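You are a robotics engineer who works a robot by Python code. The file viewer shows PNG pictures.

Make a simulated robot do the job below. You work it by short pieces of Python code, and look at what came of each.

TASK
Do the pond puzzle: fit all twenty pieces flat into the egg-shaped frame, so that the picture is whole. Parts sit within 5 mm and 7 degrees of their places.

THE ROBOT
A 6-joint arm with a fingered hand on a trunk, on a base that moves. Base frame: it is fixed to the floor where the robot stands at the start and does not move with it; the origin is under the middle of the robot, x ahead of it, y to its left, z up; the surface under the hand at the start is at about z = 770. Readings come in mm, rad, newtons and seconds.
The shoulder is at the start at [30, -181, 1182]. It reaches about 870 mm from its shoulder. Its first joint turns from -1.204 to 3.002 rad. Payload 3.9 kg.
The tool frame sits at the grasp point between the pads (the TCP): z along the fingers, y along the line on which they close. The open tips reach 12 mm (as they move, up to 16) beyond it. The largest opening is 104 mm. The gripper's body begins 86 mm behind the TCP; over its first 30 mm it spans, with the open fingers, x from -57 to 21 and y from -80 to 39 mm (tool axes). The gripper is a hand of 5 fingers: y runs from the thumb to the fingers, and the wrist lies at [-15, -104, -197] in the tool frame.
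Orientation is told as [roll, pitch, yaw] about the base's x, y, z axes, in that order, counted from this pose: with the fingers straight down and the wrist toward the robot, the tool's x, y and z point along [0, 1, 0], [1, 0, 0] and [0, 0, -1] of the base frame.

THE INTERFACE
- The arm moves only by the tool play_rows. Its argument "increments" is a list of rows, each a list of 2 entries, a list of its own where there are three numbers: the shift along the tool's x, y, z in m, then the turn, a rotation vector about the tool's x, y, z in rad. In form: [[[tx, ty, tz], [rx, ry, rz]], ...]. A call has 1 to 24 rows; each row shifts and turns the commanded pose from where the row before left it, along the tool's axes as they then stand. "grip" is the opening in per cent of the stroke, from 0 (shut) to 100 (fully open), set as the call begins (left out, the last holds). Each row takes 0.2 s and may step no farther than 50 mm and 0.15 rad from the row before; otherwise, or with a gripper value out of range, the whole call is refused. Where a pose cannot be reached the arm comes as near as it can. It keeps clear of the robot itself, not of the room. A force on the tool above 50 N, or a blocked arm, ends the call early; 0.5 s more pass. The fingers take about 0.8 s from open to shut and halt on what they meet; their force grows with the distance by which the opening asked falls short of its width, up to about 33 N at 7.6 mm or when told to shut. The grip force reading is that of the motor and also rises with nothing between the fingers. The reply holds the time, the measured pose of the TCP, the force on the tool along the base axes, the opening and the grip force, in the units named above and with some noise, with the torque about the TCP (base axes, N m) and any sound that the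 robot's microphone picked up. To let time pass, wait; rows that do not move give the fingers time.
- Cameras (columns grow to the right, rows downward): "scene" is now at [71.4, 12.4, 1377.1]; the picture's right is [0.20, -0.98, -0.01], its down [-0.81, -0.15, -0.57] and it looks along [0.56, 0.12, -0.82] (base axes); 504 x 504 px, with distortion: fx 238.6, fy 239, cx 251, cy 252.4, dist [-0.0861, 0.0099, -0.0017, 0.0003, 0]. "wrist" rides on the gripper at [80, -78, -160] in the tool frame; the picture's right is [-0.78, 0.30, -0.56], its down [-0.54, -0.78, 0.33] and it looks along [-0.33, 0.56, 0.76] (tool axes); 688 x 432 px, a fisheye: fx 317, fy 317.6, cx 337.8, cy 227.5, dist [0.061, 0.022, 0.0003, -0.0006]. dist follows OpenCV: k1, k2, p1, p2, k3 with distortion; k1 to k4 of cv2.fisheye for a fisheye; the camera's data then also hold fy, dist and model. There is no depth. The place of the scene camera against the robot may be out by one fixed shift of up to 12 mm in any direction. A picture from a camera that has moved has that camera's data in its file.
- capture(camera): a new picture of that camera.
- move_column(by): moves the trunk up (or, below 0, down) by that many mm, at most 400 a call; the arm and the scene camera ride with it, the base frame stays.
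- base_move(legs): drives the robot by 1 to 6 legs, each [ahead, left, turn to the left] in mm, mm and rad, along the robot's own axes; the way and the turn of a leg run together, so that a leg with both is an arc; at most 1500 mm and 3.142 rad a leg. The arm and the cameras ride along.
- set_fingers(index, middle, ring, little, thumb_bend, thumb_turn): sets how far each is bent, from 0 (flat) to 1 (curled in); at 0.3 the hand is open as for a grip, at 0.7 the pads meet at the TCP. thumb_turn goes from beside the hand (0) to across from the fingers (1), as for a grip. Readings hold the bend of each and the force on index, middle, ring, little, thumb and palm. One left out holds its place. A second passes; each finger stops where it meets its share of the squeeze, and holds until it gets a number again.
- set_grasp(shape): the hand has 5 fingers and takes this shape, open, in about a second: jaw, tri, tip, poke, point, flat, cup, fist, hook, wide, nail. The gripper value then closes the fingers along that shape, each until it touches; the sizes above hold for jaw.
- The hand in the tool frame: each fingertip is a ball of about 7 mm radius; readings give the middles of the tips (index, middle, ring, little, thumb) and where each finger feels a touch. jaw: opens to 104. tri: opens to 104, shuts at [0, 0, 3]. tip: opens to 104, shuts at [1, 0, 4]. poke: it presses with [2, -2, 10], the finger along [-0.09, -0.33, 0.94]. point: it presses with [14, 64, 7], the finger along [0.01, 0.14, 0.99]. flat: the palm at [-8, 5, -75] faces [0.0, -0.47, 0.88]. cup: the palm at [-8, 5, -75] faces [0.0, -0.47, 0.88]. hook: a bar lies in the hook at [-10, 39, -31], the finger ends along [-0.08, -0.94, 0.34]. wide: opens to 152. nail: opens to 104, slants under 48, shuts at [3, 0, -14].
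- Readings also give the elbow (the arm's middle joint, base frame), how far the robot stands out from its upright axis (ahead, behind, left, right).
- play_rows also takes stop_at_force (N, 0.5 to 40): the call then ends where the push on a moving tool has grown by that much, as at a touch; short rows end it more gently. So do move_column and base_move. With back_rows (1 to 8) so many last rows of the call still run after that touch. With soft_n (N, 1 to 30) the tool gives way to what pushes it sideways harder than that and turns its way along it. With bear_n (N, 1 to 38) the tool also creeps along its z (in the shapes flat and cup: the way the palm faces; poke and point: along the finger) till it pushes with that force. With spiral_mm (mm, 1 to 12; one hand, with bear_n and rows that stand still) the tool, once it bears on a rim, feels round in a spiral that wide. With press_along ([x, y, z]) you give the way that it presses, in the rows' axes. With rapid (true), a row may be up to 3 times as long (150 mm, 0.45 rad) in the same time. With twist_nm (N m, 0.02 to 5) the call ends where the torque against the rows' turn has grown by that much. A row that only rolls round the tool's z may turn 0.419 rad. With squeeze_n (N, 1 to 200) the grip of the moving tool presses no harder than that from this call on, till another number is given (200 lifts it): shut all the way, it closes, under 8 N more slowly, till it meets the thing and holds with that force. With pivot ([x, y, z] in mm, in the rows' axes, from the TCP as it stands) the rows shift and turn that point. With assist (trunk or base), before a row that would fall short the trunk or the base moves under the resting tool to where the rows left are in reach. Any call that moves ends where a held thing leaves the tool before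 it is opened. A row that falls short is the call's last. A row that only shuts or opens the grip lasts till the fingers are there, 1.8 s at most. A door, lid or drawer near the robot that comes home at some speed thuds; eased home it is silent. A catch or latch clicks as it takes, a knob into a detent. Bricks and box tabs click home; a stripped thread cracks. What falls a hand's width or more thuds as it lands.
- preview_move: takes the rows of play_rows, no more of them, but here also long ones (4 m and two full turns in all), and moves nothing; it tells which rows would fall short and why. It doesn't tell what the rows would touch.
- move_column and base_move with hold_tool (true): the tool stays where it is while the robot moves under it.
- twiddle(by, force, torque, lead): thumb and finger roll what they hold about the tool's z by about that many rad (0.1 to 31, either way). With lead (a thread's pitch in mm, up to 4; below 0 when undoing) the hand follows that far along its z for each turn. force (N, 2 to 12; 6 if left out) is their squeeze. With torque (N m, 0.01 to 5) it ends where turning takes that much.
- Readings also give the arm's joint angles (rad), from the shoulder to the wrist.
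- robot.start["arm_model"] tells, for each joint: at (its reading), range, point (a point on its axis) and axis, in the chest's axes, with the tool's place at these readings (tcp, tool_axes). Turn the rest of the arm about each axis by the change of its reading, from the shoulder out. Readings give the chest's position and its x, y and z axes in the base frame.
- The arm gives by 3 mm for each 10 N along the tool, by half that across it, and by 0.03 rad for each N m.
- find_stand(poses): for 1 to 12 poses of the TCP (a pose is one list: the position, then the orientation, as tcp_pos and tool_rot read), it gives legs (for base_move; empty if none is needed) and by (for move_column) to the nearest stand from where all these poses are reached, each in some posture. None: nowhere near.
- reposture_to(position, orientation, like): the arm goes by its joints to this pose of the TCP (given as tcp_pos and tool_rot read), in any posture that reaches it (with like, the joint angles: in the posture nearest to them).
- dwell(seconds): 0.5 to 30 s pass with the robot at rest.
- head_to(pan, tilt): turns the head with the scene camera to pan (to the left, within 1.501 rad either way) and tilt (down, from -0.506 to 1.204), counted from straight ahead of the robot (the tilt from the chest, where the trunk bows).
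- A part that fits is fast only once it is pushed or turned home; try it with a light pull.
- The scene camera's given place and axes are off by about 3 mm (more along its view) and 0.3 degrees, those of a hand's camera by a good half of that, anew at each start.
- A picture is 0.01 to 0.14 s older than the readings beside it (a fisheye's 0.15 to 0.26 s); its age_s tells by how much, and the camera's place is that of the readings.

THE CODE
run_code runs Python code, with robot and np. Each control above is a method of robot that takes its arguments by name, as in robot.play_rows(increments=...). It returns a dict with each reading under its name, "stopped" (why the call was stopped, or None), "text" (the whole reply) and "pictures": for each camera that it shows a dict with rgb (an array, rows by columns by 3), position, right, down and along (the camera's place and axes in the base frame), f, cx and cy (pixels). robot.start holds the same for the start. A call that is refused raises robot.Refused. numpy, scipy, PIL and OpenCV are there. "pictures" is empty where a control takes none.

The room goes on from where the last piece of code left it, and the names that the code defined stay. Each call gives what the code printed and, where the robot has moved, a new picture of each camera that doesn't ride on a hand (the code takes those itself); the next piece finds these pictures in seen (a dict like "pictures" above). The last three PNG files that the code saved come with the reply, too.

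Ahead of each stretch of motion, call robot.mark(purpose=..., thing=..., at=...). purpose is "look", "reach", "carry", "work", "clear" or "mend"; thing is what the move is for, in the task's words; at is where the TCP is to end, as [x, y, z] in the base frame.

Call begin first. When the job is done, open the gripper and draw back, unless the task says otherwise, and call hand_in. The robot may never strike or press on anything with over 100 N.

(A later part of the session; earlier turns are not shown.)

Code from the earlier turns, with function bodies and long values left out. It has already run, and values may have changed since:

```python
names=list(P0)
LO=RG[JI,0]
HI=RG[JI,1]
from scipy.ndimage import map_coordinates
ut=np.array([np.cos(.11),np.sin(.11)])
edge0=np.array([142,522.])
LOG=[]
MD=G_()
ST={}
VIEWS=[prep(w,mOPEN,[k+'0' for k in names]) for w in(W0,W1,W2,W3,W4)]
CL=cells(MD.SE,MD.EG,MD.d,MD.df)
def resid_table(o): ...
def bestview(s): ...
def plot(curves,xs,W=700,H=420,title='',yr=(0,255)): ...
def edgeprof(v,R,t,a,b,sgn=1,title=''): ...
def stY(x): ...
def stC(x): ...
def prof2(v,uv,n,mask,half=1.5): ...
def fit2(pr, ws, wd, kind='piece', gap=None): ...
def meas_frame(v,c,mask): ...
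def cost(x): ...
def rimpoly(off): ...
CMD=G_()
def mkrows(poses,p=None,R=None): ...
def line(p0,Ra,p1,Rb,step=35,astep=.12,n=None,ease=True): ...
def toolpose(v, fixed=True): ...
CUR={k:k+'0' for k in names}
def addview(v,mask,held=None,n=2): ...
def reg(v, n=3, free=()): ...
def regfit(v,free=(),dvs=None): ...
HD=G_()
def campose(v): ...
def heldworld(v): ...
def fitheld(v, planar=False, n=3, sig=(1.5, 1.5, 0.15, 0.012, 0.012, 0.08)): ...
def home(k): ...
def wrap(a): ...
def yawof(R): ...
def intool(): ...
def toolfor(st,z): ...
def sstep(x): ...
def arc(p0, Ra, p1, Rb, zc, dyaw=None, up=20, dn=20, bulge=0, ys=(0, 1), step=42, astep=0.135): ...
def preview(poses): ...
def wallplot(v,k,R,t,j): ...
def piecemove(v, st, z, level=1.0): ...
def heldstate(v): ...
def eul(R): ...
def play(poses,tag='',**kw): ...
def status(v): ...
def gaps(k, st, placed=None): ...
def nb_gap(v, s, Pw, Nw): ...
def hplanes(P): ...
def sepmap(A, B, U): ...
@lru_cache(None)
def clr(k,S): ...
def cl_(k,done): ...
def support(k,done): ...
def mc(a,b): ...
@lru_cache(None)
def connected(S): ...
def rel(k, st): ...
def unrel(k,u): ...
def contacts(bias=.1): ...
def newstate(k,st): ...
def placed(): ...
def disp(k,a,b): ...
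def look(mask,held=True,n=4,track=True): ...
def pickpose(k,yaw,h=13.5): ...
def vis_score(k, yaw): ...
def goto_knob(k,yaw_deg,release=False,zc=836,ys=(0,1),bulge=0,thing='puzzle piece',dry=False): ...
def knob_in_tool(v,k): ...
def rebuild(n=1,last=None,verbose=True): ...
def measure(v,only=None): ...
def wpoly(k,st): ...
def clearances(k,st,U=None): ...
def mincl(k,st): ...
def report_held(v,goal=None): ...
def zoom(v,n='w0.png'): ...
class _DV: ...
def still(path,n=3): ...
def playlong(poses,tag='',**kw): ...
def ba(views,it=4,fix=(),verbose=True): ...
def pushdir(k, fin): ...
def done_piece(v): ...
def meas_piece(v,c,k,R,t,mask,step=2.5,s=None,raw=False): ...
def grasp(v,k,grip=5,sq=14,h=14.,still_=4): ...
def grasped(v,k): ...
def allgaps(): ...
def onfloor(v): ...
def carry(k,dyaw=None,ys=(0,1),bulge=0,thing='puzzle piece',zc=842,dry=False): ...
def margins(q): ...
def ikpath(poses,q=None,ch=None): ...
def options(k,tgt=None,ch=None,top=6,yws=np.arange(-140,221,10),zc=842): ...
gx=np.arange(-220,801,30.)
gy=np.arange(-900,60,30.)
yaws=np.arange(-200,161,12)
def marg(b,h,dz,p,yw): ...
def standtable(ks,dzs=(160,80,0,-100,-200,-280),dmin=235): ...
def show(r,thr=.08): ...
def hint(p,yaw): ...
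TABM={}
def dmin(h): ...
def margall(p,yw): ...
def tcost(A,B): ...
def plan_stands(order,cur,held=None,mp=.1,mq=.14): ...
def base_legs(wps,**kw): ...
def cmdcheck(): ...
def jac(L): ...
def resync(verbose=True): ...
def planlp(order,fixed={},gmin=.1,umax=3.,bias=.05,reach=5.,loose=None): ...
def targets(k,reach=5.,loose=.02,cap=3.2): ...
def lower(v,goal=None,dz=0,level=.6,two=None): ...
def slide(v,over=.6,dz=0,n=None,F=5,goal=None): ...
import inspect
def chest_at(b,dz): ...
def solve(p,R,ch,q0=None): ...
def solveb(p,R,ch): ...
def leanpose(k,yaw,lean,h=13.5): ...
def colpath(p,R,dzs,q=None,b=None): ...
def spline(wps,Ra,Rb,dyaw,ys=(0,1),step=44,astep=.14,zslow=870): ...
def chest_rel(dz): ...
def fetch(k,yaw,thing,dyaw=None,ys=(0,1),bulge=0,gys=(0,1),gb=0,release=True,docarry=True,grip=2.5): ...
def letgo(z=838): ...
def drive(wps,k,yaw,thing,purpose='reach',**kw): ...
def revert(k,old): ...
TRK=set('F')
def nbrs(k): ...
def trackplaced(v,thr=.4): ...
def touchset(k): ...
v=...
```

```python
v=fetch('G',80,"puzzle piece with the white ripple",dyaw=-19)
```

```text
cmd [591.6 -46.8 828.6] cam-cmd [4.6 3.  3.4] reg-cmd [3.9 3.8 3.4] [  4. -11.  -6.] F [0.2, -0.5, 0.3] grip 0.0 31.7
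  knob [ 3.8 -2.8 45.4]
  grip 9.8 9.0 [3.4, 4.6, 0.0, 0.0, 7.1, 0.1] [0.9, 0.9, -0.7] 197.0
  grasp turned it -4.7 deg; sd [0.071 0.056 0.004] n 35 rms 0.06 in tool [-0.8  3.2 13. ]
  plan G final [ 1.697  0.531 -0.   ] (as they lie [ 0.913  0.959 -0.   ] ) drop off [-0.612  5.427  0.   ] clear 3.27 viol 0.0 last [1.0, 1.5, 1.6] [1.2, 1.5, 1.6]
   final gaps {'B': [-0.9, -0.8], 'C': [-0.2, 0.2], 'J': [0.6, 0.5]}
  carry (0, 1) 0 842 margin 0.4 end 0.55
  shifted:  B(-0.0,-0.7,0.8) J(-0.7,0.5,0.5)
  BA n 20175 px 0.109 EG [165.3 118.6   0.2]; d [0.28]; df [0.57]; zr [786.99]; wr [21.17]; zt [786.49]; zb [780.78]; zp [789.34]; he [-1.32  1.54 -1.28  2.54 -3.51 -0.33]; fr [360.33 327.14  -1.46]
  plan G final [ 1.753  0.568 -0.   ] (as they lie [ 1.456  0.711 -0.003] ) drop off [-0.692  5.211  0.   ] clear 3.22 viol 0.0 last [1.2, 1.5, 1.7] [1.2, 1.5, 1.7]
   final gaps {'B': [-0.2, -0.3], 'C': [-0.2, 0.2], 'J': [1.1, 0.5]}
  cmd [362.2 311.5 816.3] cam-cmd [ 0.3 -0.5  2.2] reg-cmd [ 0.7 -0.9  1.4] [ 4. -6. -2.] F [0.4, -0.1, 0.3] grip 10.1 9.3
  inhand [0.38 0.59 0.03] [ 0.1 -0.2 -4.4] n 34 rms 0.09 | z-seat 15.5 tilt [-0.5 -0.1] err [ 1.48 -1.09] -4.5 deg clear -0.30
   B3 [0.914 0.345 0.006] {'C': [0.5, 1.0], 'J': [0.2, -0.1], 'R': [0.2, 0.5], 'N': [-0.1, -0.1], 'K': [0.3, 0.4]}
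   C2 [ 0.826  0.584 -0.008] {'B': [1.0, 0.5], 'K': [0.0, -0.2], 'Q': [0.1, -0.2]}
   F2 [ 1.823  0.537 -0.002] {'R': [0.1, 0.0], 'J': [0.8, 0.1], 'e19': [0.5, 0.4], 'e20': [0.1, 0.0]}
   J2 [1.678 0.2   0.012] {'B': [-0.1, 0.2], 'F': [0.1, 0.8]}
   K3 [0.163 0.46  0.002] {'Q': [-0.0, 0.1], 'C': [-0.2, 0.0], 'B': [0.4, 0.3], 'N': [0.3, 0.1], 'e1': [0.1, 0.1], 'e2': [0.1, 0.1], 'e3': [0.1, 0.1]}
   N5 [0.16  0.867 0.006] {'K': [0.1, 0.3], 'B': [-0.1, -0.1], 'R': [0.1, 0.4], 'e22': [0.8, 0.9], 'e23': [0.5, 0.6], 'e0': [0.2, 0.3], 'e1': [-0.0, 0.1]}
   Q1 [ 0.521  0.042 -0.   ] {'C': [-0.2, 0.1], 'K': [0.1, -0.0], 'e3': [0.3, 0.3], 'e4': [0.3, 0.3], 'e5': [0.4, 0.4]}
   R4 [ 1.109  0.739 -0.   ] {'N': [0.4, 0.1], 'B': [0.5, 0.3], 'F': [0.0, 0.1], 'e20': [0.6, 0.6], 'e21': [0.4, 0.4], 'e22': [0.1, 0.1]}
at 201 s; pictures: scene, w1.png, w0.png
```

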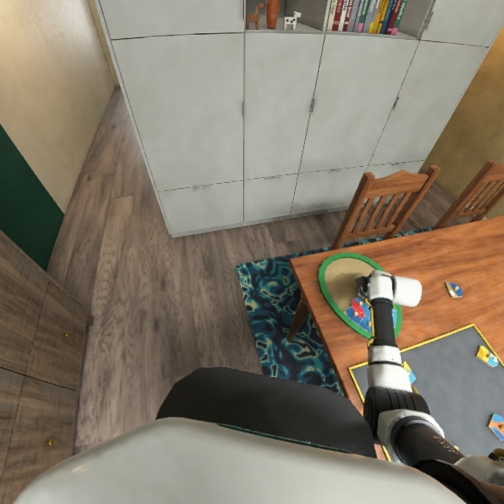

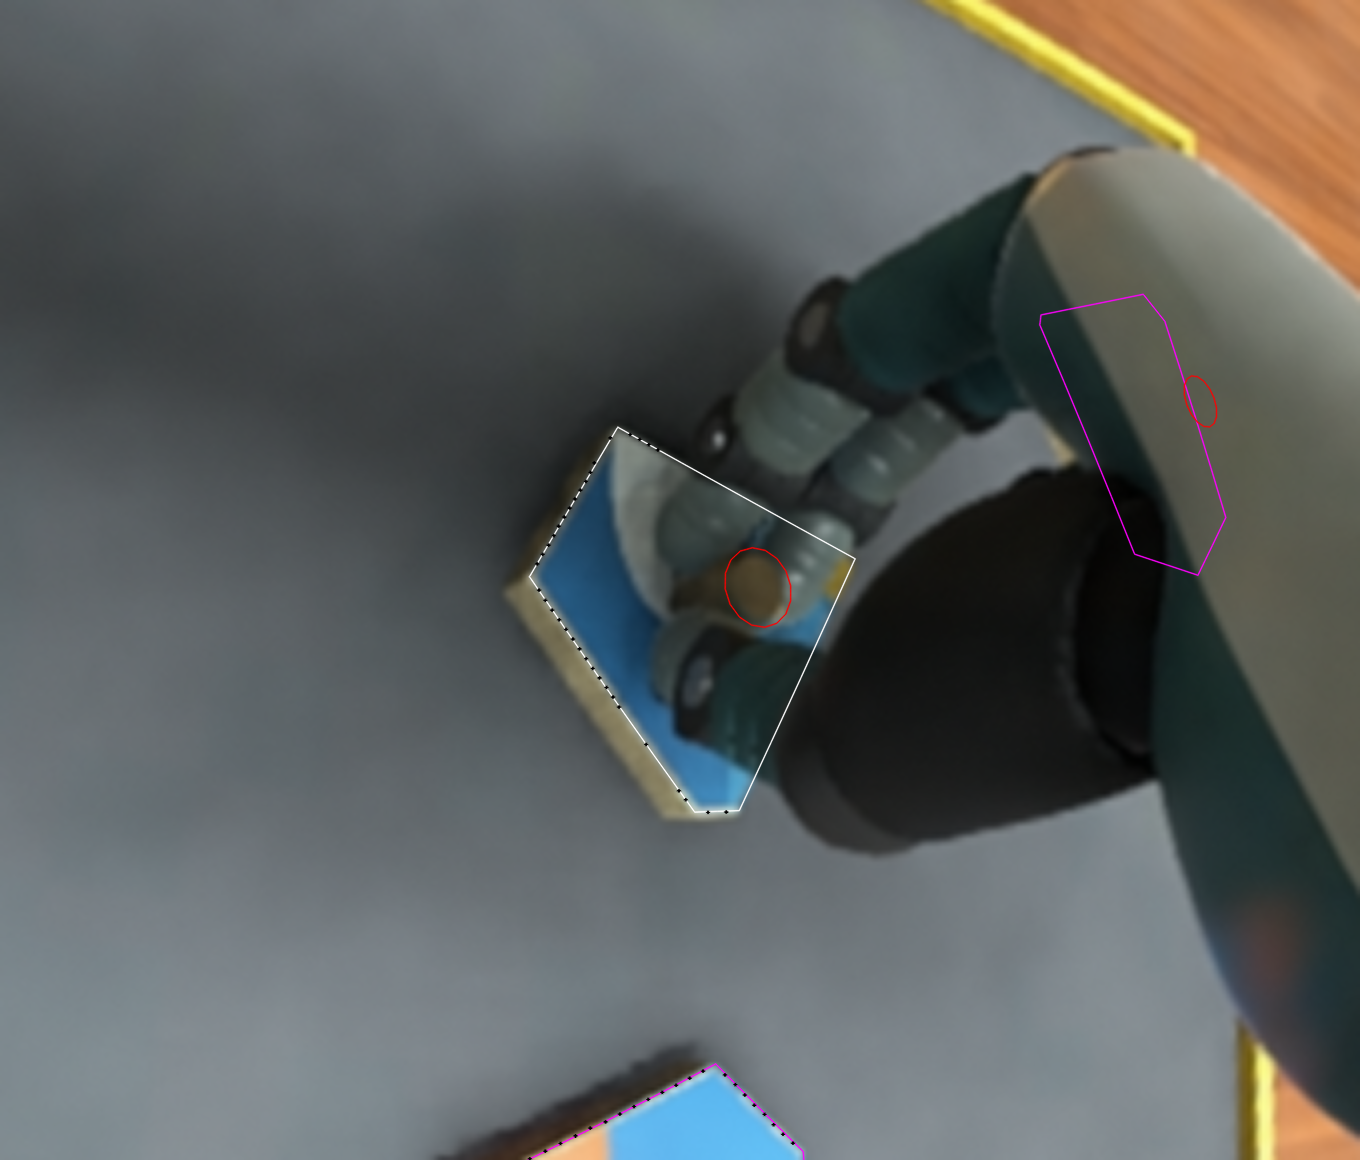

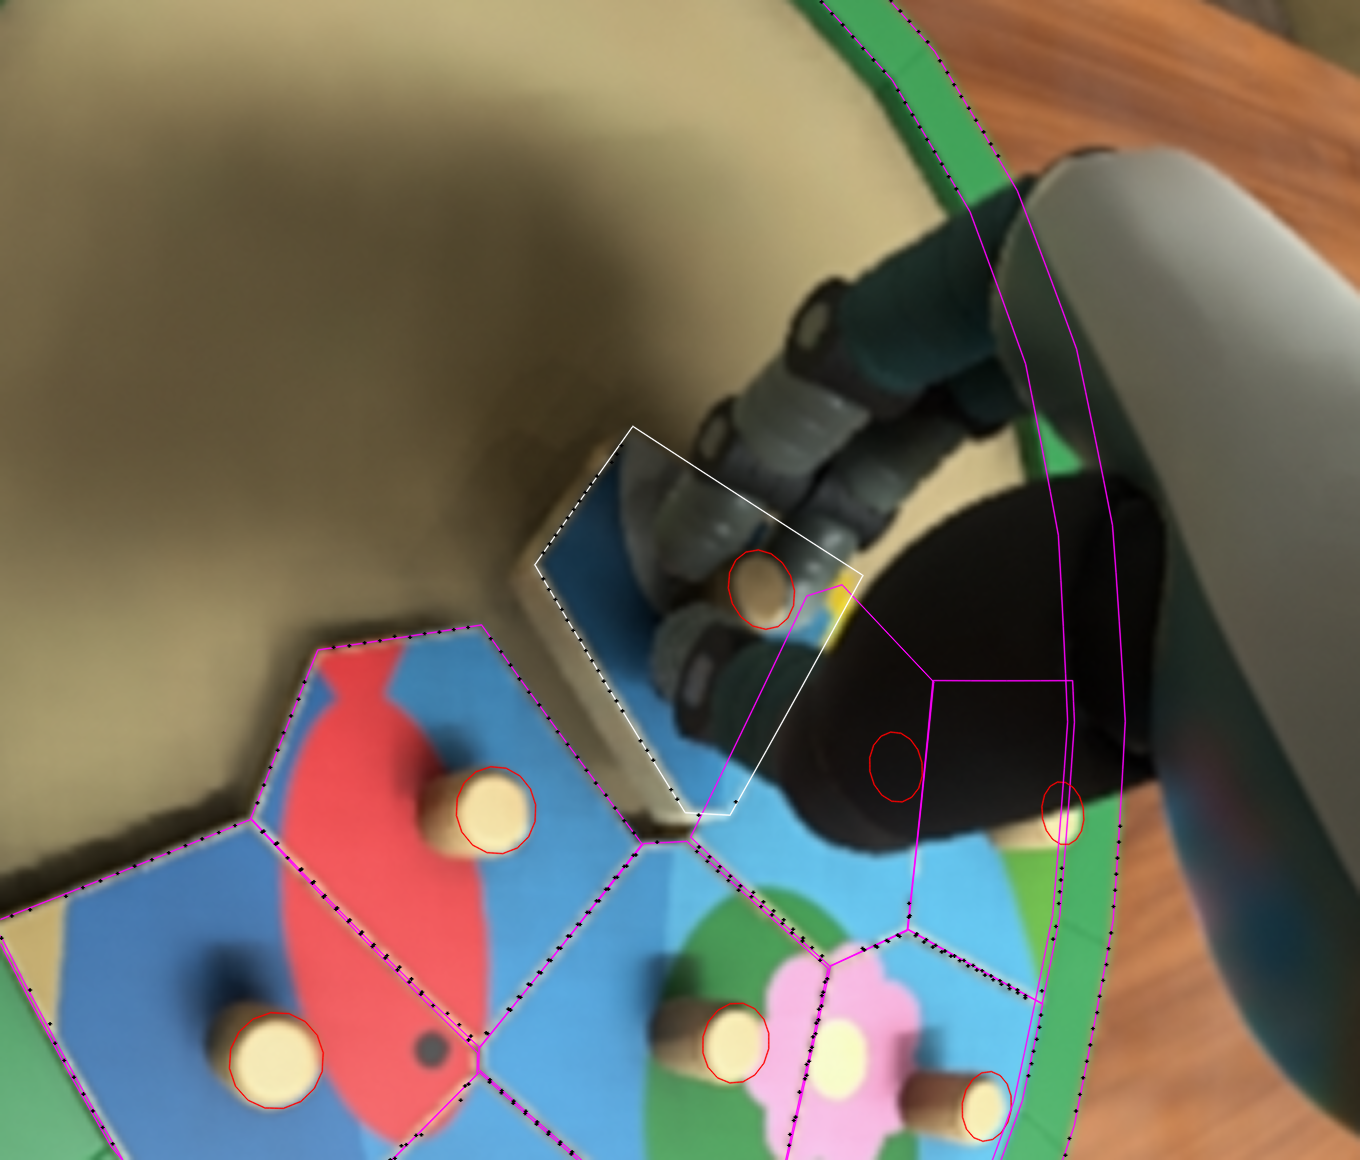

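```python
def seat(v,over=.7,**kw):
    touchset(HD.k); v=lower(v,**kw)
    if heldstate(v)[1]<MD.zp+2.5: v=slide(v,over=over)
    zoom(v); allgaps(); return v
v=seat(v,.6)
```

```text
cmd [361.  312.4 812.8] cam-cmd [ 0.3 -1.   3.4] reg-cmd [-0.2 -1.8  1.7] [ 1. -6. -3.] F [-0.9, -0.2, -0.5] grip 10.0 9.2
  inhand [0.36 0.47 0.1 ] [-0.3 -0.8 -4.3] n 33 rms 0.09 | z-seat 12.4 tilt [0.2 0.8] err [-1.13 -1.01] 0.1 deg clear 1.78
  cmd [362.  313.4 800.4] cam-cmd [ 1.7 -1.6  3.1] reg-cmd [ 0.9 -1.   2. ] [ 1. -6. -1.] F [-0.7, -0.9, -0.3] grip 9.5 9.3
  inhand [0.69 0.48 0.26] [-0.4 -1.  -2.7] n 34 rms 0.07 | z-seat 0.4 tilt [0.3 1. ] err [1.08 0.39] 1.7 deg clear 1.82
  cmd [362.  307.4 800. ] cam-cmd [-0.7 -1.6  1.5] reg-cmd [ 0.7 -0.7  1.4] [ 0. -4. -1.] F [-0.9, 1.7, 1.4] grip 14.1 8.0
  inhand [ 0.25  0.61 -0.1 ] [ 0.1 -0.3 -2.7] n 29 rms 0.08 | z-seat -0.9 tilt [-0.2 -0.2] err [0.37 0.59] 0.0 deg clear -0.21
   flat: err [-0.06  0.32] -0.0 gaps {'B': [0.1, 0.0], 'C': [0.0, 0.4], 'J': [1.2, 0.7]}
   B3 [0.914 0.345 0.006] {'C': [0.5, 1.0], 'J': [0.2, -0.1], 'R': [0.2, 0.5], 'N': [-0.1, -0.1], 'K': [0.3, 0.4]}
   C2 [ 0.826  0.584 -0.008] {'B': [1.0, 0.5], 'K': [0.0, -0.2], 'Q': [0.1, -0.2]}
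   F2 [ 1.823  0.537 -0.002] {'R': [0.1, 0.0], 'J': [0.8, 0.1], 'e19': [0.5, 0.4], 'e20': [0.1, 0.0]}
   J2 [1.678 0.2   0.012] {'B': [-0.1, 0.2], 'F': [0.1, 0.8]}
   K3 [0.163 0.46  0.002] {'Q': [-0.0, 0.1], 'C': [-0.2, 0.0], 'B': [0.4, 0.3], 'N': [0.3, 0.1], 'e1': [0.1, 0.1], 'e2': [0.1, 0.1], 'e3': [0.1, 0.1]}
   N5 [0.16  0.867 0.006] {'K': [0.1, 0.3], 'B': [-0.1, -0.1], 'R': [0.1, 0.4], 'e22': [0.8, 0.9], 'e23': [0.5, 0.6], 'e0': [0.2, 0.3], 'e1': [-0.0, 0.1]}
   Q1 [ 0.521  0.042 -0.   ] {'C': [-0.2, 0.1], 'K': [0.1, -0.0], 'e3': [0.3, 0.3], 'e4': [0.3, 0.3], 'e5': [0.4, 0.4]}
   R4 [ 1.109  0.739 -0.   ] {'N': [0.4, 0.1], 'B': [0.5, 0.3], 'F': [0.0, 0.1], 'e20': [0.6, 0.6], 'e21': [0.4, 0.4], 'e22': [0.1, 0.1]}
at 206 s; pictures: scene, w0.png
```

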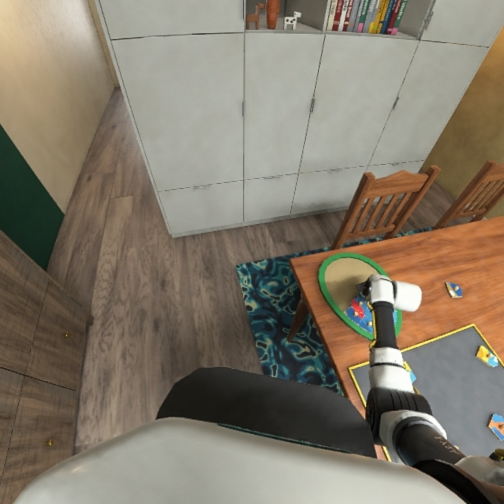

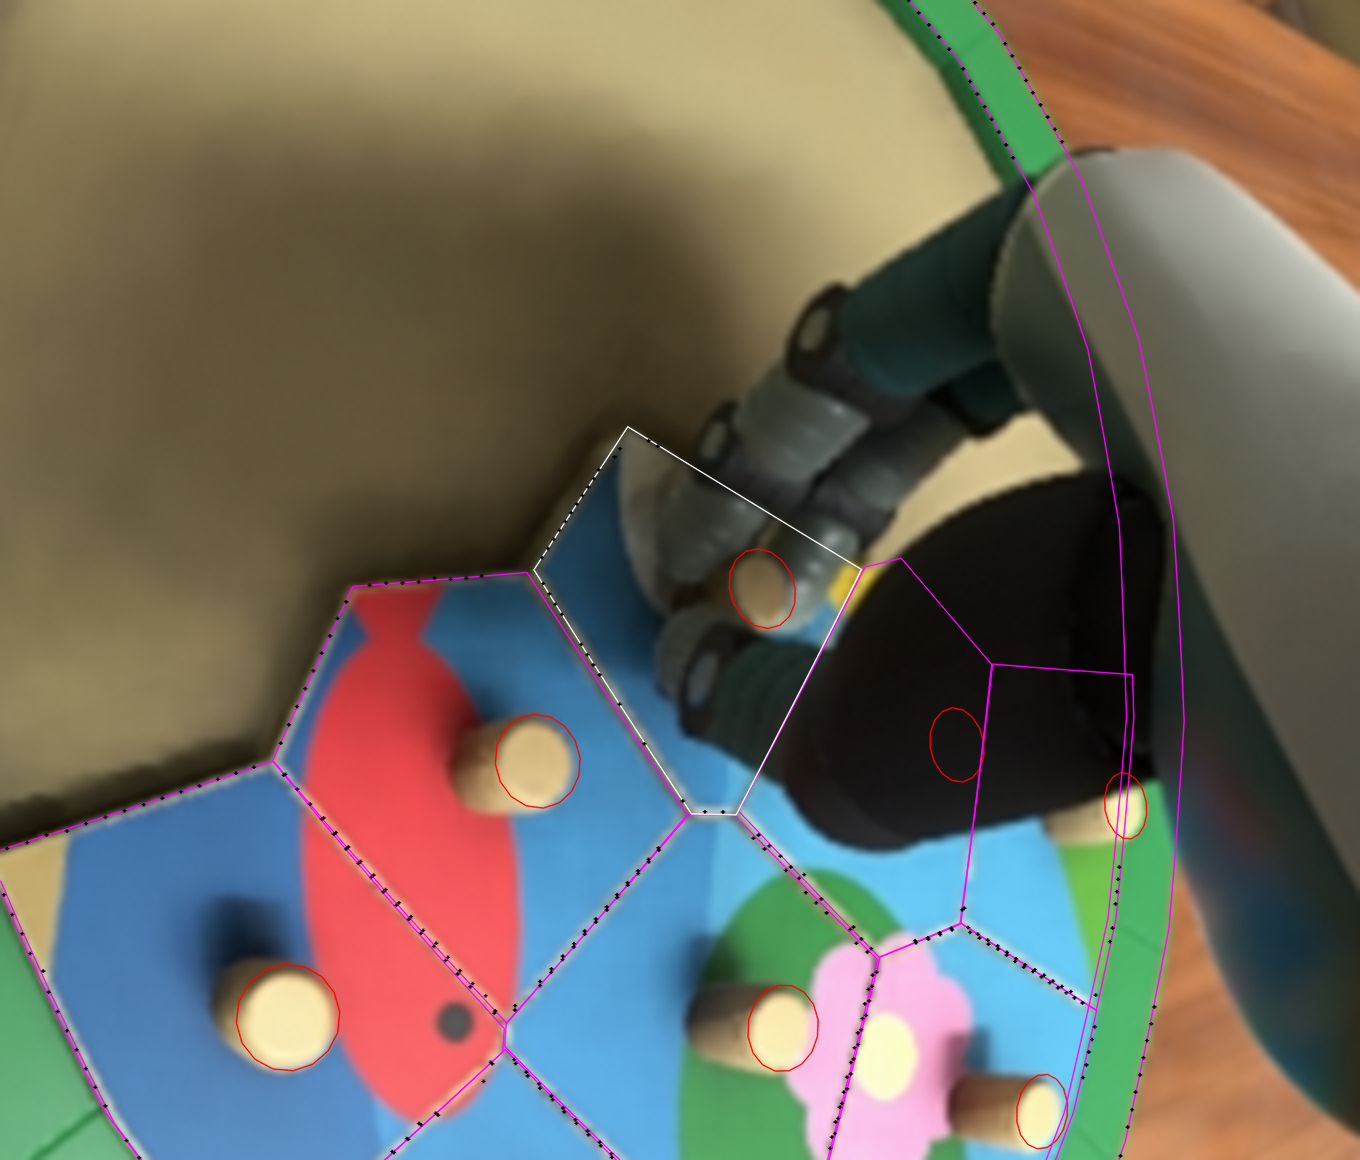

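```python
done_piece(v); o=options('O'); print(o)
v=fetch('O',203,"puzzle piece with sand and a purple shell",dyaw=-120)
```

```text
[(0.022, 0.32, 200, -120, (0, 1), 0, 0.08), (0.014, 0.35, 210, -120, (0, 1), 0, 0.08), (-0.04, 0.26, 220, -120, (0, 1), 0, 0.08), (-0.134, 0.12, 180, -120, (0, 1), 0, 0.08), (-0.195, 0.05, 170, -120, (0, 1), 0, 0.08), (-0.231, -0.0, 160, -120, (0, 1), 0, 0.08)]
  cmd [ 410.2 -173.8  828.5] cam-cmd [-1.4 -0.8  2.2] reg-cmd [-0.8 -1.6  3. ] [ 9. -7. -1.] F [0.3, -0.2, -0.4] grip 0.0 31.7
  knob [-0.8  0.9 44.7]
  grip 12.0 5.6 [6.3, 8.5, 0.0, 0.1, 11.0, 0.1] [0.1, -0.3, 0.5] 216.9
  grasp turned it -4.7 deg; sd [0.189 0.578 0.01 ] n 19 rms 0.1 in tool [-2.1  2.8 13.4]
  plan O final [ 2.415  0.358 -0.   ] (as they lie [ 2.408  0.301 -0.   ] ) drop off [0.043 4.901 0.   ] clear 1.63 viol 0.0 last [1.2, 1.5, 1.6] [1.3, 1.5, 1.7]
   final gaps {'F': [0.0, 0.0], 'J': [0.2, -0.1], 'e17': [0.8, 0.8], 'e18': [0.4, 0.4], 'e19': [0.0, 0.0]}
  carry (0, 1) 0 842 margin 0.41 end 0.41
  BA n 22577 px 0.114 EG [165.34 118.6    0.2 ]; d [0.3]; df [0.58]; zr [787.24]; wr [21.17]; zt [786.71]; zb [781.05]; zp [789.56]; he [-1.29  1.43 -1.35  2.53 -3.74 -0.39]; fr [360.34 327.26  -1.46]
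  plan O final [ 2.384  0.343 -0.   ] (as they lie [ 2.394  0.293 -0.   ] ) drop off [0.052 4.884 0.   ] clear 1.62 viol 0.0 last [1.2, 1.5, 1.5] [1.3, 1.5, 1.7]
   final gaps {'F': [0.1, 0.1], 'J': [0.2, -0.1], 'e17': [0.8, 0.8], 'e18': [0.4, 0.4], 'e19': [-0.0, -0.0]}
  cmd [270.8 304.6 817. ] cam-cmd [ 1.6 -0.8  1.9] reg-cmd [ 1.6 -1.2  1.3] [ 6. -1.  0.] F [0.5, -0.3, -0.9] grip 11.6 5.0
  inhand [ 1.09 -0.22  0.04] [-0.2  0.2  1. ] n 36 rms 0.25 | z-seat 15.3 tilt [ 0.2 -0.5] err [ 1.48 -2.28] 1.0 deg clear -0.53
   B3 [0.899 0.289 0.006] {'C': [0.6, 1.1], 'G': [0.2, 0.3], 'J': [0.2, -0.0], 'R': [0.3, 0.5], 'N': [-0.1, -0.1], 'K': [0.3, 0.5]}
   C2 [ 0.835  0.601 -0.006] {'G': [0.7, 0.2], 'B': [1.1, 0.6], 'K': [0.1, -0.1], 'Q': [0.1, -0.2]}
   F2 [ 1.788  0.477 -0.   ] {'R': [0.3, 0.2], 'J': [0.7, 0.2], 'e19': [0.3, 0.3], 'e20': [0.1, 0.1]}
   G1 [1.261 0.45  0.005] {'B': [0.3, 0.2], 'C': [0.2, 0.7], 'J': [1.2, 0.9]}
   J2 [1.667 0.126 0.01 ] {'B': [-0.0, 0.2], 'G': [0.9, 1.2], 'F': [0.2, 0.7]}
   K3 [0.238 0.44  0.   ] {'Q': [0.1, 0.1], 'C': [-0.1, 0.1], 'B': [0.5, 0.3], 'N': [0.3, 0.1], 'e1': [0.1, 0.1], 'e2': [0.1, 0.1], 'e3': [0.1, 0.1]}
   N5 [0.182 0.852 0.006] {'K': [0.1, 0.3], 'B': [-0.1, -0.1], 'R': [0.1, 0.3], 'e22': [0.8, 0.8], 'e23': [0.5, 0.6], 'e0': [0.2, 0.3], 'e1': [-0.0, 0.1]}
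   Q1 [ 0.538  0.027 -0.   ] {'C': [-0.2, 0.1], 'K': [0.1, 0.1], 'e3': [0.3, 0.3], 'e4': [0.4, 0.3], 'e5': [0.4, 0.4]}
   R4 [1.198 0.752 0.001] {'N': [0.3, 0.1], 'B': [0.5, 0.3], 'F': [0.2, 0.3], 'e20': [0.6, 0.6], 'e21': [0.3, 0.4], 'e22': [0.0, 0.0]}
at 224 s; pictures: scene, w1.png, w0.png
```

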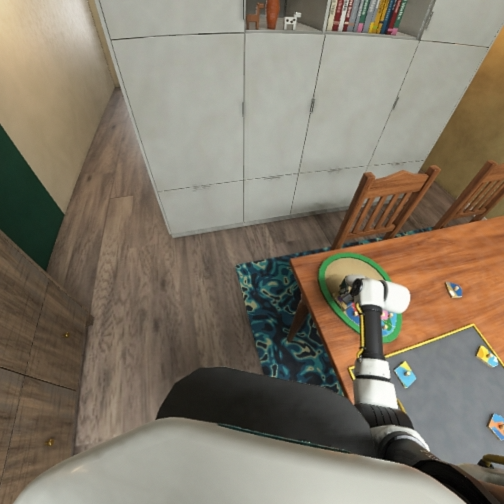

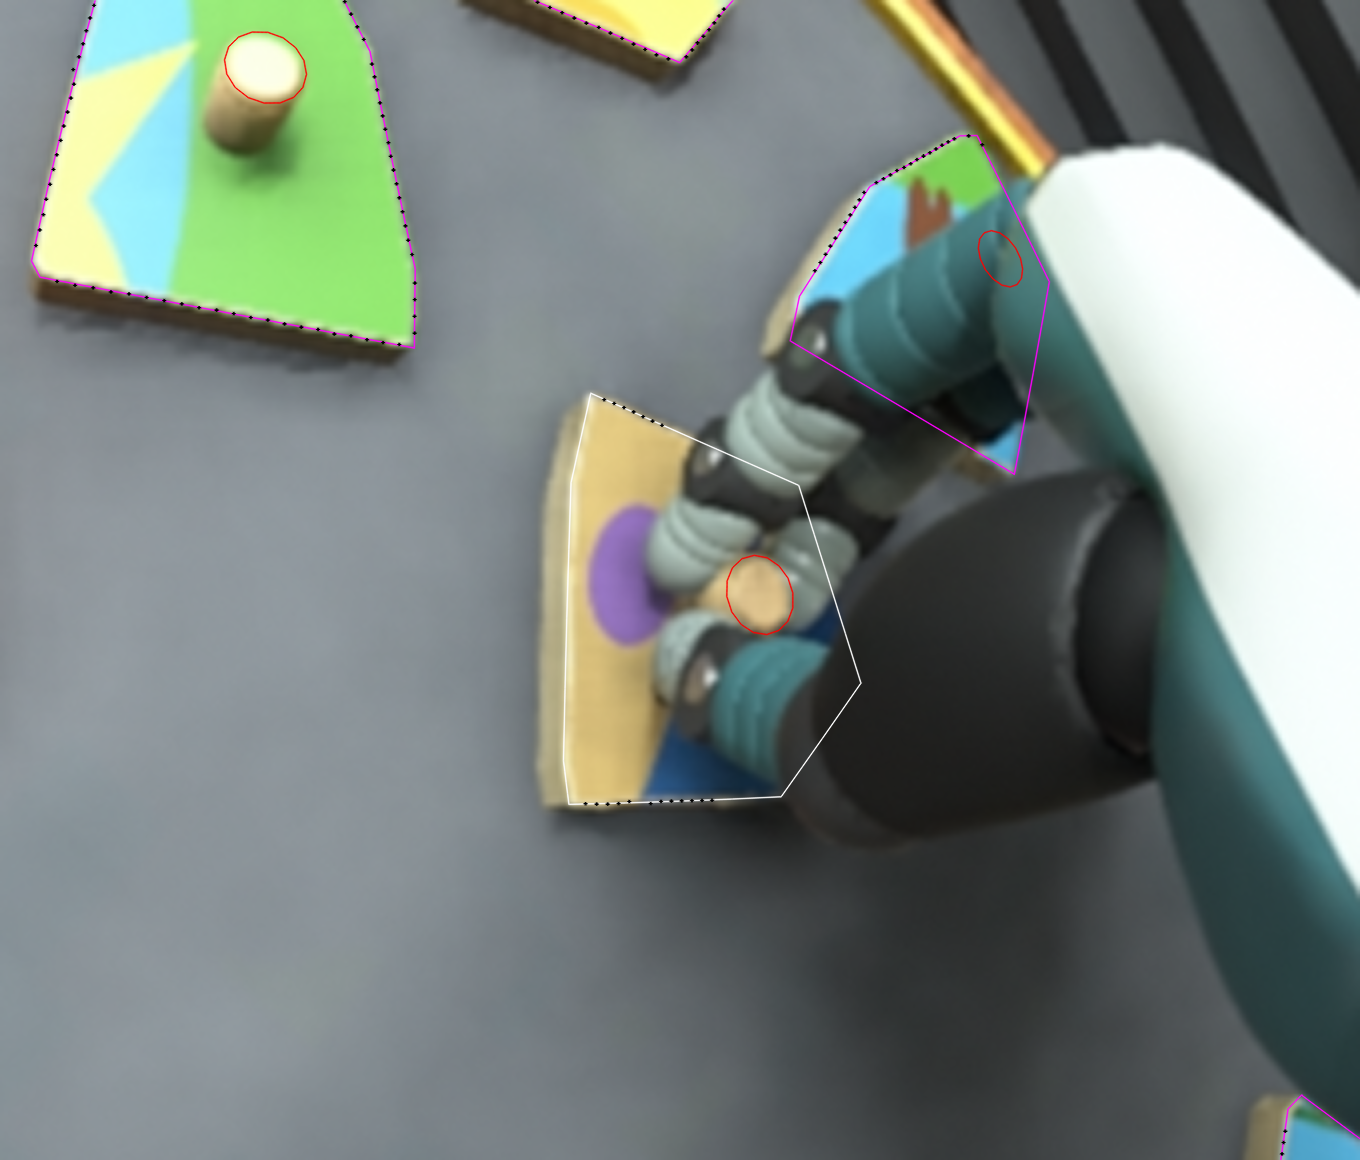

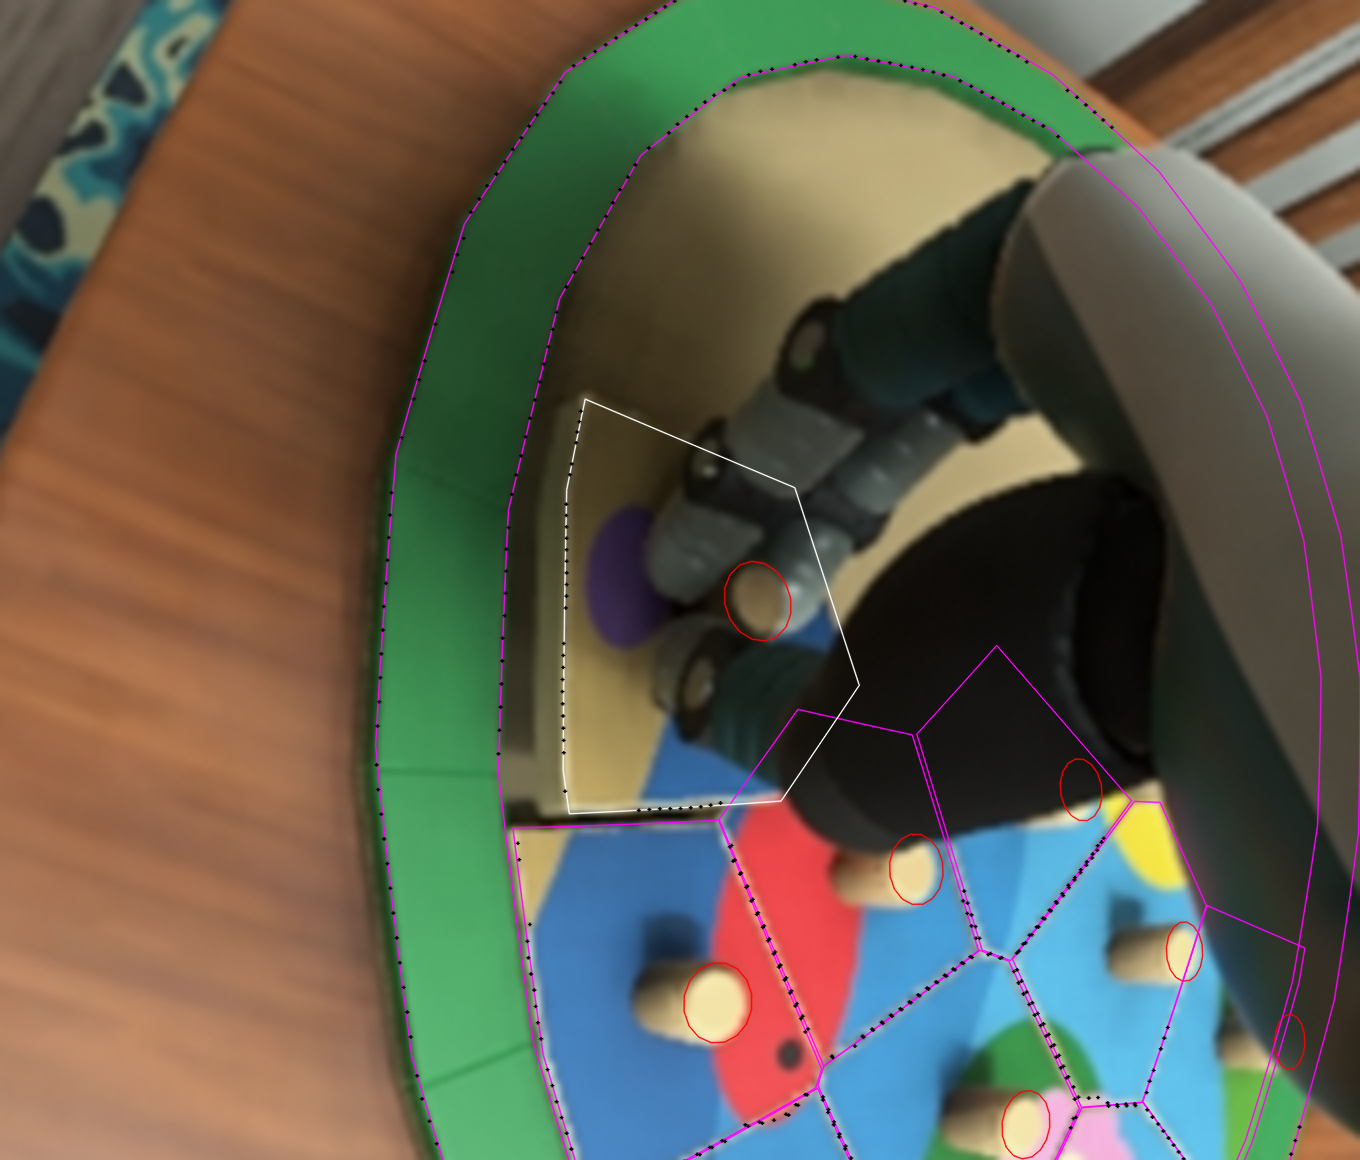

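```python
targets('O',reach=8.); v=seat(v,.6)
```

```text
plan O final [ 2.384  0.343 -0.   ] (as they lie [ 2.394  0.293 -0.   ] ) drop off [ 0.352  7.884 -0.005] clear 2.44 viol 0.0 last [1.2, 1.5, 1.5] [1.3, 1.5, 1.7]
   final gaps {'F': [0.1, 0.1], 'J': [0.2, -0.1], 'e17': [0.8, 0.8], 'e18': [0.4, 0.4], 'e19': [-0.0, -0.0]}
  cmd [269.6 310.  813.6] cam-cmd [-0.6 -0.   1.1] reg-cmd [ 0.1 -0.6  0.8] [ 6. -2. -6.] F [0.3, 1.1, -0.7] grip 8.9 4.7
  inhand [ 0.92 -0.52  0.13] [-0.3  0.6  1.5] n 40 rms 0.18 | z-seat 11.5 tilt [ 0.2 -0.6] err [-1.85  0.79] 0.1 deg clear 0.72
  cmd [271.4 309.1 802.1] cam-cmd [ 0.1 -1.2  0.9] reg-cmd [ 0.8 -0.9 -0. ] [ 7. -1. -3.] F [0.2, -0.7, -0.7] grip 6.7 3.4
  inhand [ 0.55 -0.64 -0.01] [-0.  -0.4 -1.9] n 33 rms 0.13 | z-seat -0.9 tilt [-0.2  0.3] err [ 0.58 -0.17] -3.3 deg clear 1.34
  cmd [271.  300.7 802.2] cam-cmd [0.8 0.7 0.1] reg-cmd [0.6 0.1 0.5] [ 2. -2. -1.] F [-0.1, 1.2, 0.1] grip 6.2 4.4
  inhand [ 0.1   0.31 -0.14] [ 0.4 -0.6  0.4] n 43 rms 0.11 | z-seat 0.4 tilt [-0.5  0.8] err [ 0.21 -0.03] 0.6 deg clear -0.29
   flat: err [0.32 0.13] 1.0 gaps {'F': [-0.4, 0.3], 'J': [-0.3, -0.1], 'e17': [0.6, 0.9], 'e18': [0.4, 1.2], 'e19': [0.7, 0.8]}
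   B3 [0.899 0.289 0.006] {'C': [0.6, 1.1], 'G': [0.2, 0.3], 'J': [0.2, -0.0], 'R': [0.3, 0.5], 'N': [-0.1, -0.1], 'K': [0.3, 0.5]}
   C2 [ 0.835  0.601 -0.006] {'G': [0.7, 0.2], 'B': [1.1, 0.6], 'K': [0.1, -0.1], 'Q': [0.1, -0.2]}
   F2 [ 1.788  0.477 -0.   ] {'R': [0.3, 0.2], 'J': [0.7, 0.2], 'e19': [0.3, 0.3], 'e20': [0.1, 0.1]}
   G1 [1.261 0.45  0.005] {'B': [0.3, 0.2], 'C': [0.2, 0.7], 'J': [1.2, 0.9]}
   J2 [1.667 0.126 0.01 ] {'B': [-0.0, 0.2], 'G': [0.9, 1.2], 'F': [0.2, 0.7]}
   K3 [0.238 0.44  0.   ] {'Q': [0.1, 0.1], 'C': [-0.1, 0.1], 'B': [0.5, 0.3], 'N': [0.3, 0.1], 'e1': [0.1, 0.1], 'e2': [0.1, 0.1], 'e3': [0.1, 0.1]}
   N5 [0.182 0.852 0.006] {'K': [0.1, 0.3], 'B': [-0.1, -0.1], 'R': [0.1, 0.3], 'e22': [0.8, 0.8], 'e23': [0.5, 0.6], 'e0': [0.2, 0.3], 'e1': [-0.0, 0.1]}
   Q1 [ 0.538  0.027 -0.   ] {'C': [-0.2, 0.1], 'K': [0.1, 0.1], 'e3': [0.3, 0.3], 'e4': [0.4, 0.3], 'e5': [0.4, 0.4]}
   R4 [1.198 0.752 0.001] {'N': [0.3, 0.1], 'B': [0.5, 0.3], 'F': [0.2, 0.3], 'e20': [0.6, 0.6], 'e21': [0.3, 0.4], 'e22': [0.0, 0.0]}
at 230 s; pictures: scene, w0.png
```

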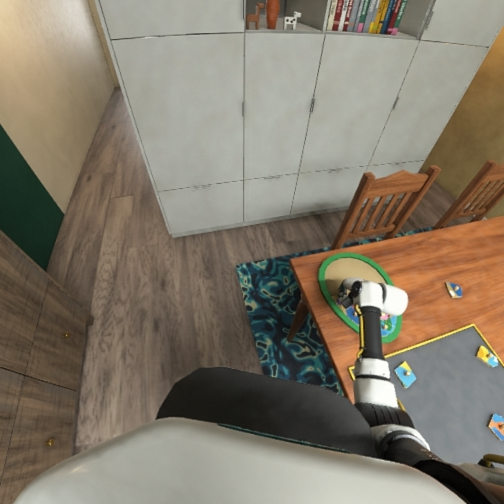

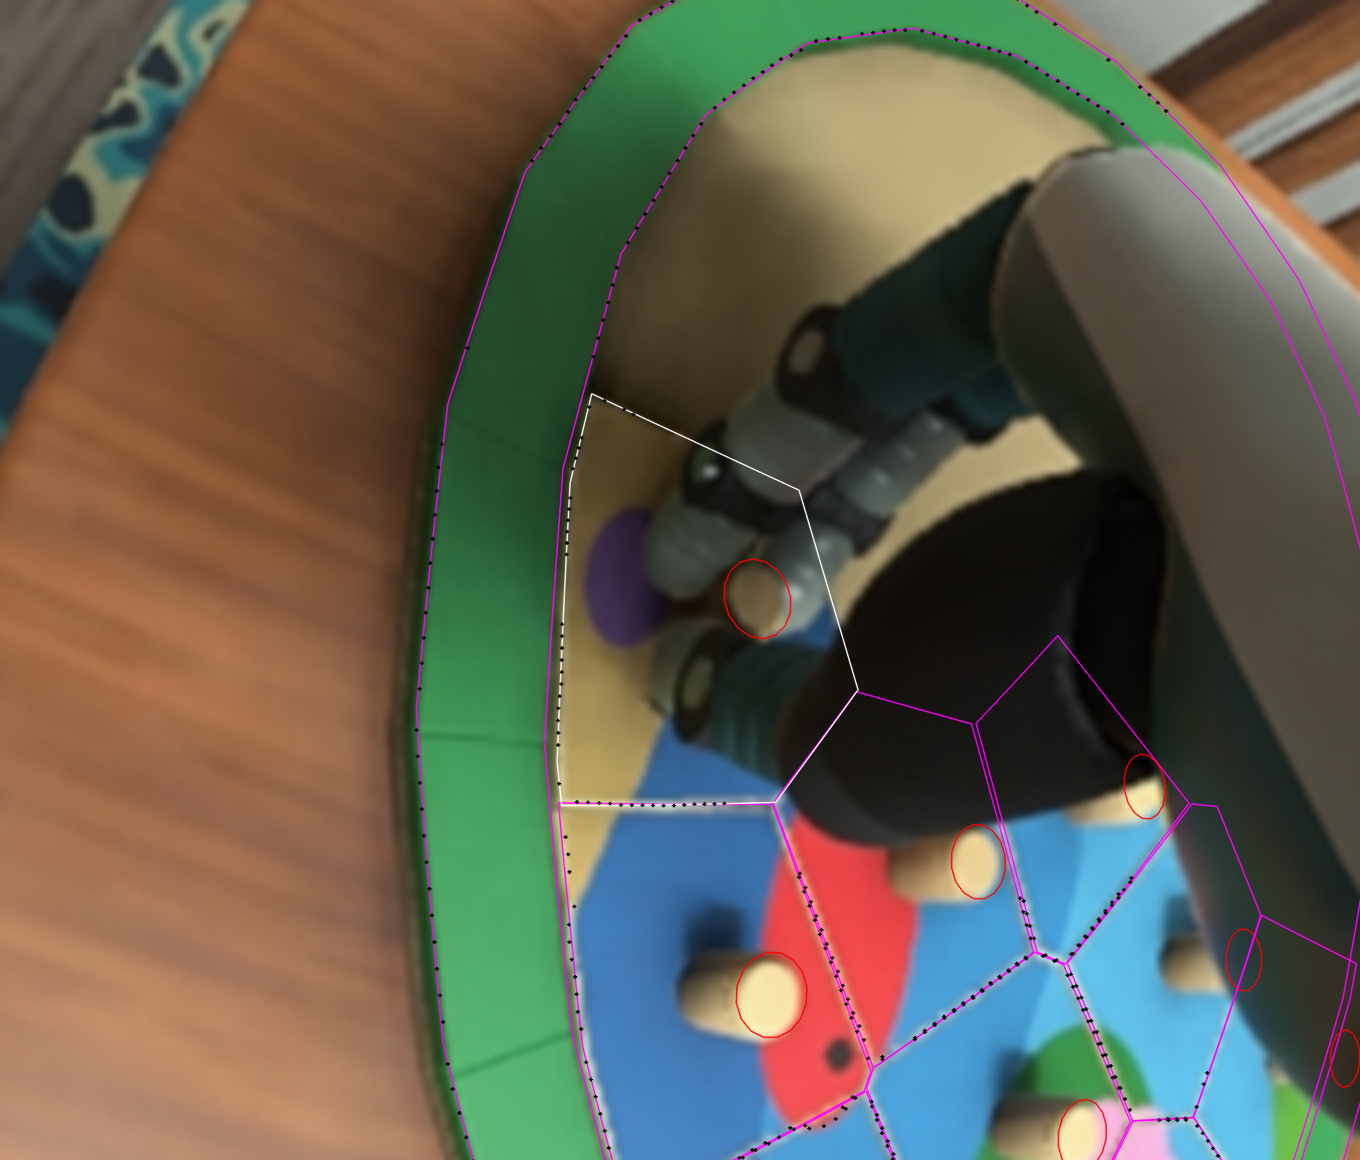

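```python
done_piece(v)
for b in([-40,-90,1.08],[-42,-70,1.08],[-37,-120,1.08],[-60,-100,1.0],[-40,-90,1.0],[-40,-90,1.15]):
    ch=chest_at(b,160); print(b,'d',round((edge0-b[:2])@ut))
    for k in 'TPS': print('  ',k,options(k,ch=ch,top=3))
```

```text
[-40, -90, 1.08] d 248
   T [(-0.238, 0.1, -70, 126, (0, 1), -70, 0.1), (-0.238, 0.07, -60, 126, (0, 1), 0, 0.09), (-0.269, 0.02, -50, 126, (0, 1), 0, 0.08)]
   P []
   S []
[-42, -70, 1.08] d 248
   T [(-0.35, -0.06, -50, 126, (0, 1), 0, 0.08)]
   P []
   S []
[-37, -120, 1.08] d 248
   T []
   P []
   S []
[-60, -100, 1.0] d 269
   T []
   P []
   S []
[-40, -90, 1.0] d 248
   T [(-0.165, 0.16, -60, 126, (0, 0.6), 0, 0.09), (-0.172, 0.17, -70, 126, (0, 1), -70, 0.1), (-0.217, 0.13, -80, 126, (0, 0.6), 0, 0.1)]
   P []
   S []
[-40, -90, 1.15] d 248
   T [(-0.322, -0.02, -60, 126, (0, 1), 0, 0.09), (-0.343, -0.05, -50, 126, (0, 1), 0, 0.08)]
   P []
   S []
at 230 s; pictures: none, as the robot has not moved
```

```python
def margS(S_,p,yw):
    out=np.zeros((len(S_),len(yw)))
    for dz in TABM:
        m=S_[:,3]==dz
        if not m.any(): continue
        S=S_[m]; d=np.array(p[:2])-S[:,:2]; cs,sn=np.cos(S[:,2]),np.sin(S[:,2]); qx=d[:,0]*cs+d[:,1]*sn; qy=-d[:,0]*sn+d[:,1]*cs
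        c=np.broadcast_arrays(((qx-gx[0])/30)[:,None],((qy-gy[0])/30)[:,None],(yw[None]-np.degrees(S[:,2])[:,None]-yaws[0])/12)
        out[m]=map_coordinates(TABM[dz],c,order=1,cval=-.3)
    return out
FS=[]
for h in np.arange(.4,1.56,.05):
  for y in range(-260,261,20):
    for dd in(0,15,30,50,75,100,130):
        x=edge0[0]+((edge0[1]-y)*ut[1]-dmin(h)-dd)/ut[0]
        if np.hypot(x-236,y-447)<315 or np.hypot(x-318,y+296)<315: continue
        for dz in(80,160): FS.append([x,y,h,dz])
FS=np.array(FS); print(len(FS)); yw=np.arange(-150,231,10.)
def samestand(k,top=4):
    t=home(k); dd=np.degrees(wrap(t[2]-ST[k+'0'][2])); A=margS(FS,ST[k+'0'],yw); out=[]
    for d in [dd]+([dd-np.sign(dd)*360] if abs(dd)>115 else []):
        B=margS(FS,t,yw+d); M=np.minimum(A,B)
        for dz in(80,160):
            Mx=np.where((FS[:,3]==dz)[:,None],M,-9); i,j=np.unravel_index(Mx.argmax(),M.shape); out.append((round(float(Mx[i,j]),2),FS[i].round(2).tolist(),int(yw[j]),round(d)))
    return sorted(out,reverse=True)[:top]
for k in 'TPSEIMLDAH': print(k,samestand(k))
```

```text
9072
T [(0.49, [-171.49, 220.0, 0.65, 160.0], -90, 126), (0.43, [-191.56, 240.0, 0.45, 80.0], -80, 126), (-0.01, [-67.53, 160.0, 0.8, 160.0], 170, -234), (-0.03, [-140.77, 140.0, 0.7, 80.0], 180, -234)]
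P [(0.43, [-71.94, 200.0, 0.75, 160.0], -120, 224), (0.38, [-101.07, 220.0, 0.65, 80.0], -120, 224), (0.22, [-49.86, 0.0, 1.0, 160.0], 180, -136), (0.16, [-127.52, 20.0, 0.9, 80.0], 150, -136)]
S [(0.45, [-209.36, 260.0, 0.8, 160.0], -110, 147), (0.25, [-193.77, 260.0, 0.45, 80.0], -70, 147), (0.06, [-104.34, 220.0, 0.85, 160.0], 170, -213), (-0.01, [-174.76, 220.0, 0.75, 80.0], 180, -213)]
E [(-0.29, [-65.32, 140.0, 0.95, 80.0], -20, -108), (-0.3, [-121.19, 220.0, 0.65, 160.0], 170, -108)]
I [(0.1, [-182.85, 20.0, 1.1, 80.0], -30, 18), (0.07, [-117.77, 0.0, 1.25, 160.0], -30, 18)]
M [(0.6, [-41.63, -120.0, 1.4, 80.0], 180, -111), (0.59, [-122.18, 40.0, 1.25, 160.0], 160, -111)]
L [(0.22, [-116.48, -80.0, 0.95, 80.0], 100, -6), (0.2, [-45.44, -40.0, 1.05, 160.0], 110, -6)]
D [(0.4, [-39.79, 0.0, 1.45, 80.0], -70, 223), (0.28, [-61.88, 200.0, 1.3, 160.0], -40, 223), (0.05, [-33.17, -60.0, 1.35, 80.0], 80, -137), (-0.02, [-63.11, 120.0, 1.1, 160.0], 30, -137)]
A [(0.22, [-65.93, 100.0, 1.55, 80.0], 20, 14), (-0.19, [-68.51, 260.0, 1.4, 160.0], 0, 14)]
H [(0.43, [-17.71, -200.0, 1.3, 80.0], 150, -47), (0.26, [-19.91, -180.0, 1.35, 160.0], 120, -47)]
at 230 s; pictures: none, as the robot has not moved
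```

```python
def margins(q):
    q=np.atleast_2d(q); m=np.minimum(q-LO,HI-q); m[:,2]=np.minimum(m[:,2],(q[:,2]-.25)*.7)
    m[:,1]=np.minimum(np.minimum(m[:,1],2*(q[:,1]-np.interp(q[:,0],[-.05,.2,.35],[.02,-.14,-.21]))),(1.27-q[:,1])*1.5)
    return np.minimum(m.min(1),-q[:,4]-.12)
def bestmap(k):
    t=home(k); dd=np.degrees(wrap(t[2]-ST[k+'0'][2])); A=margS(FS,ST[k+'0'],yw); best=np.full(len(FS),-9.); info=np.zeros((len(FS),2))
    for d in [dd]+([dd-np.sign(dd)*360] if abs(dd)>115 else []):
        M=np.minimum(A,margS(FS,t,yw+d)); m=M.max(1)>best; best[m]=M.max(1)[m]; info[m]=np.c_[yw[M.argmax(1)],np.full(len(FS),d)][m]
    return best,info
BM={k:bestmap(k) for k in 'TPSEIMLDAH'}
for ks in('TPS','TP','PS'):
    sc=np.min([BM[k][0] for k in ks],0); cur=np.array(LOG[-1]['robot x, y, heading']); print(ks)
    for i in np.argsort(-(np.minimum(sc,.3)-np.linalg.norm(FS[:,:2]-cur[:2],axis=1)/3000-abs(FS[:,2]-cur[2])/10-(FS[:,3]!=160)*.05))[:5]: print('  ',FS[i].round(2),[(k,round(BM[k][0][i],2),BM[k][1][i].round().tolist()) for k in ks])
```

```text
TPS
   [-104.34  220.      0.85  160.  ] [('T', np.float64(0.05), [-140.0, 126.0]), ('P', np.float64(0.28), [-110.0, 224.0]), ('S', np.float64(0.06), [170.0, -213.0])]
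   [-76.08 160.     0.6  160.  ] [('T', np.float64(0.07), [-90.0, 126.0]), ('P', np.float64(0.04), [-130.0, 224.0]), ('S', np.float64(0.08), [-50.0, 147.0])]
   [-102.13  200.      0.85  160.  ] [('T', np.float64(0.02), [-140.0, 126.0]), ('P', np.float64(0.12), [-110.0, 224.0]), ('S', np.float64(0.03), [180.0, -213.0])]
   [-117.83  160.      0.85  160.  ] [('T', np.float64(0.0), [-140.0, 126.0]), ('P', np.float64(0.1), [-130.0, 224.0]), ('S', np.float64(0.0), [200.0, -213.0])]
   [-93.66 260.     0.8  160.  ] [('T', np.float64(0.04), [-130.0, 126.0]), ('P', np.float64(0.19), [-100.0, 224.0]), ('S', np.float64(0.04), [160.0, -213.0])]
TP
   [-91.45 240.     0.75 160.  ] [('T', np.float64(0.2), [-140.0, 126.0]), ('P', np.float64(0.28), [-110.0, 224.0])]
   [-106.54  240.      0.8   160.  ] [('T', np.float64(0.16), [-130.0, 126.0]), ('P', np.float64(0.15), [-110.0, 224.0])]
   [-104.34  220.      0.8   160.  ] [('T', np.float64(0.16), [-140.0, 126.0]), ('P', np.float64(0.12), [-110.0, 224.0])]
   [-89.24 220.     0.75 160.  ] [('T', np.float64(0.12), [-140.0, 126.0]), ('P', np.float64(0.25), [-120.0, 224.0])]
   [-76.36 240.     0.75 160.  ] [('T', np.float64(0.13), [-150.0, 126.0]), ('P', np.float64(0.42), [-110.0, 224.0])]
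PS
   [-52.06  20.     1.   160.  ] [('P', np.float64(0.2), [160.0, -136.0]), ('S', np.float64(0.18), [-80.0, 147.0])]
   [-49.86   0.     1.05 160.  ] [('P', np.float64(0.14), [160.0, -136.0]), ('S', np.float64(0.16), [-80.0, 147.0])]
   [-54.27  40.     0.95 160.  ] [('P', np.float64(0.17), [160.0, -136.0]), ('S', np.float64(0.14), [-80.0, 147.0])]
   [-64.95   0.     1.05 160.  ] [('P', np.float64(0.12), [160.0, -136.0]), ('S', np.float64(0.12), [-80.0, 147.0])]
   [-56.48  60.     0.9  160.  ] [('P', np.float64(0.15), [170.0, -136.0]), ('S', np.float64(0.19), [-70.0, 147.0])]
at 230 s; pictures: none, as the robot has not moved
```

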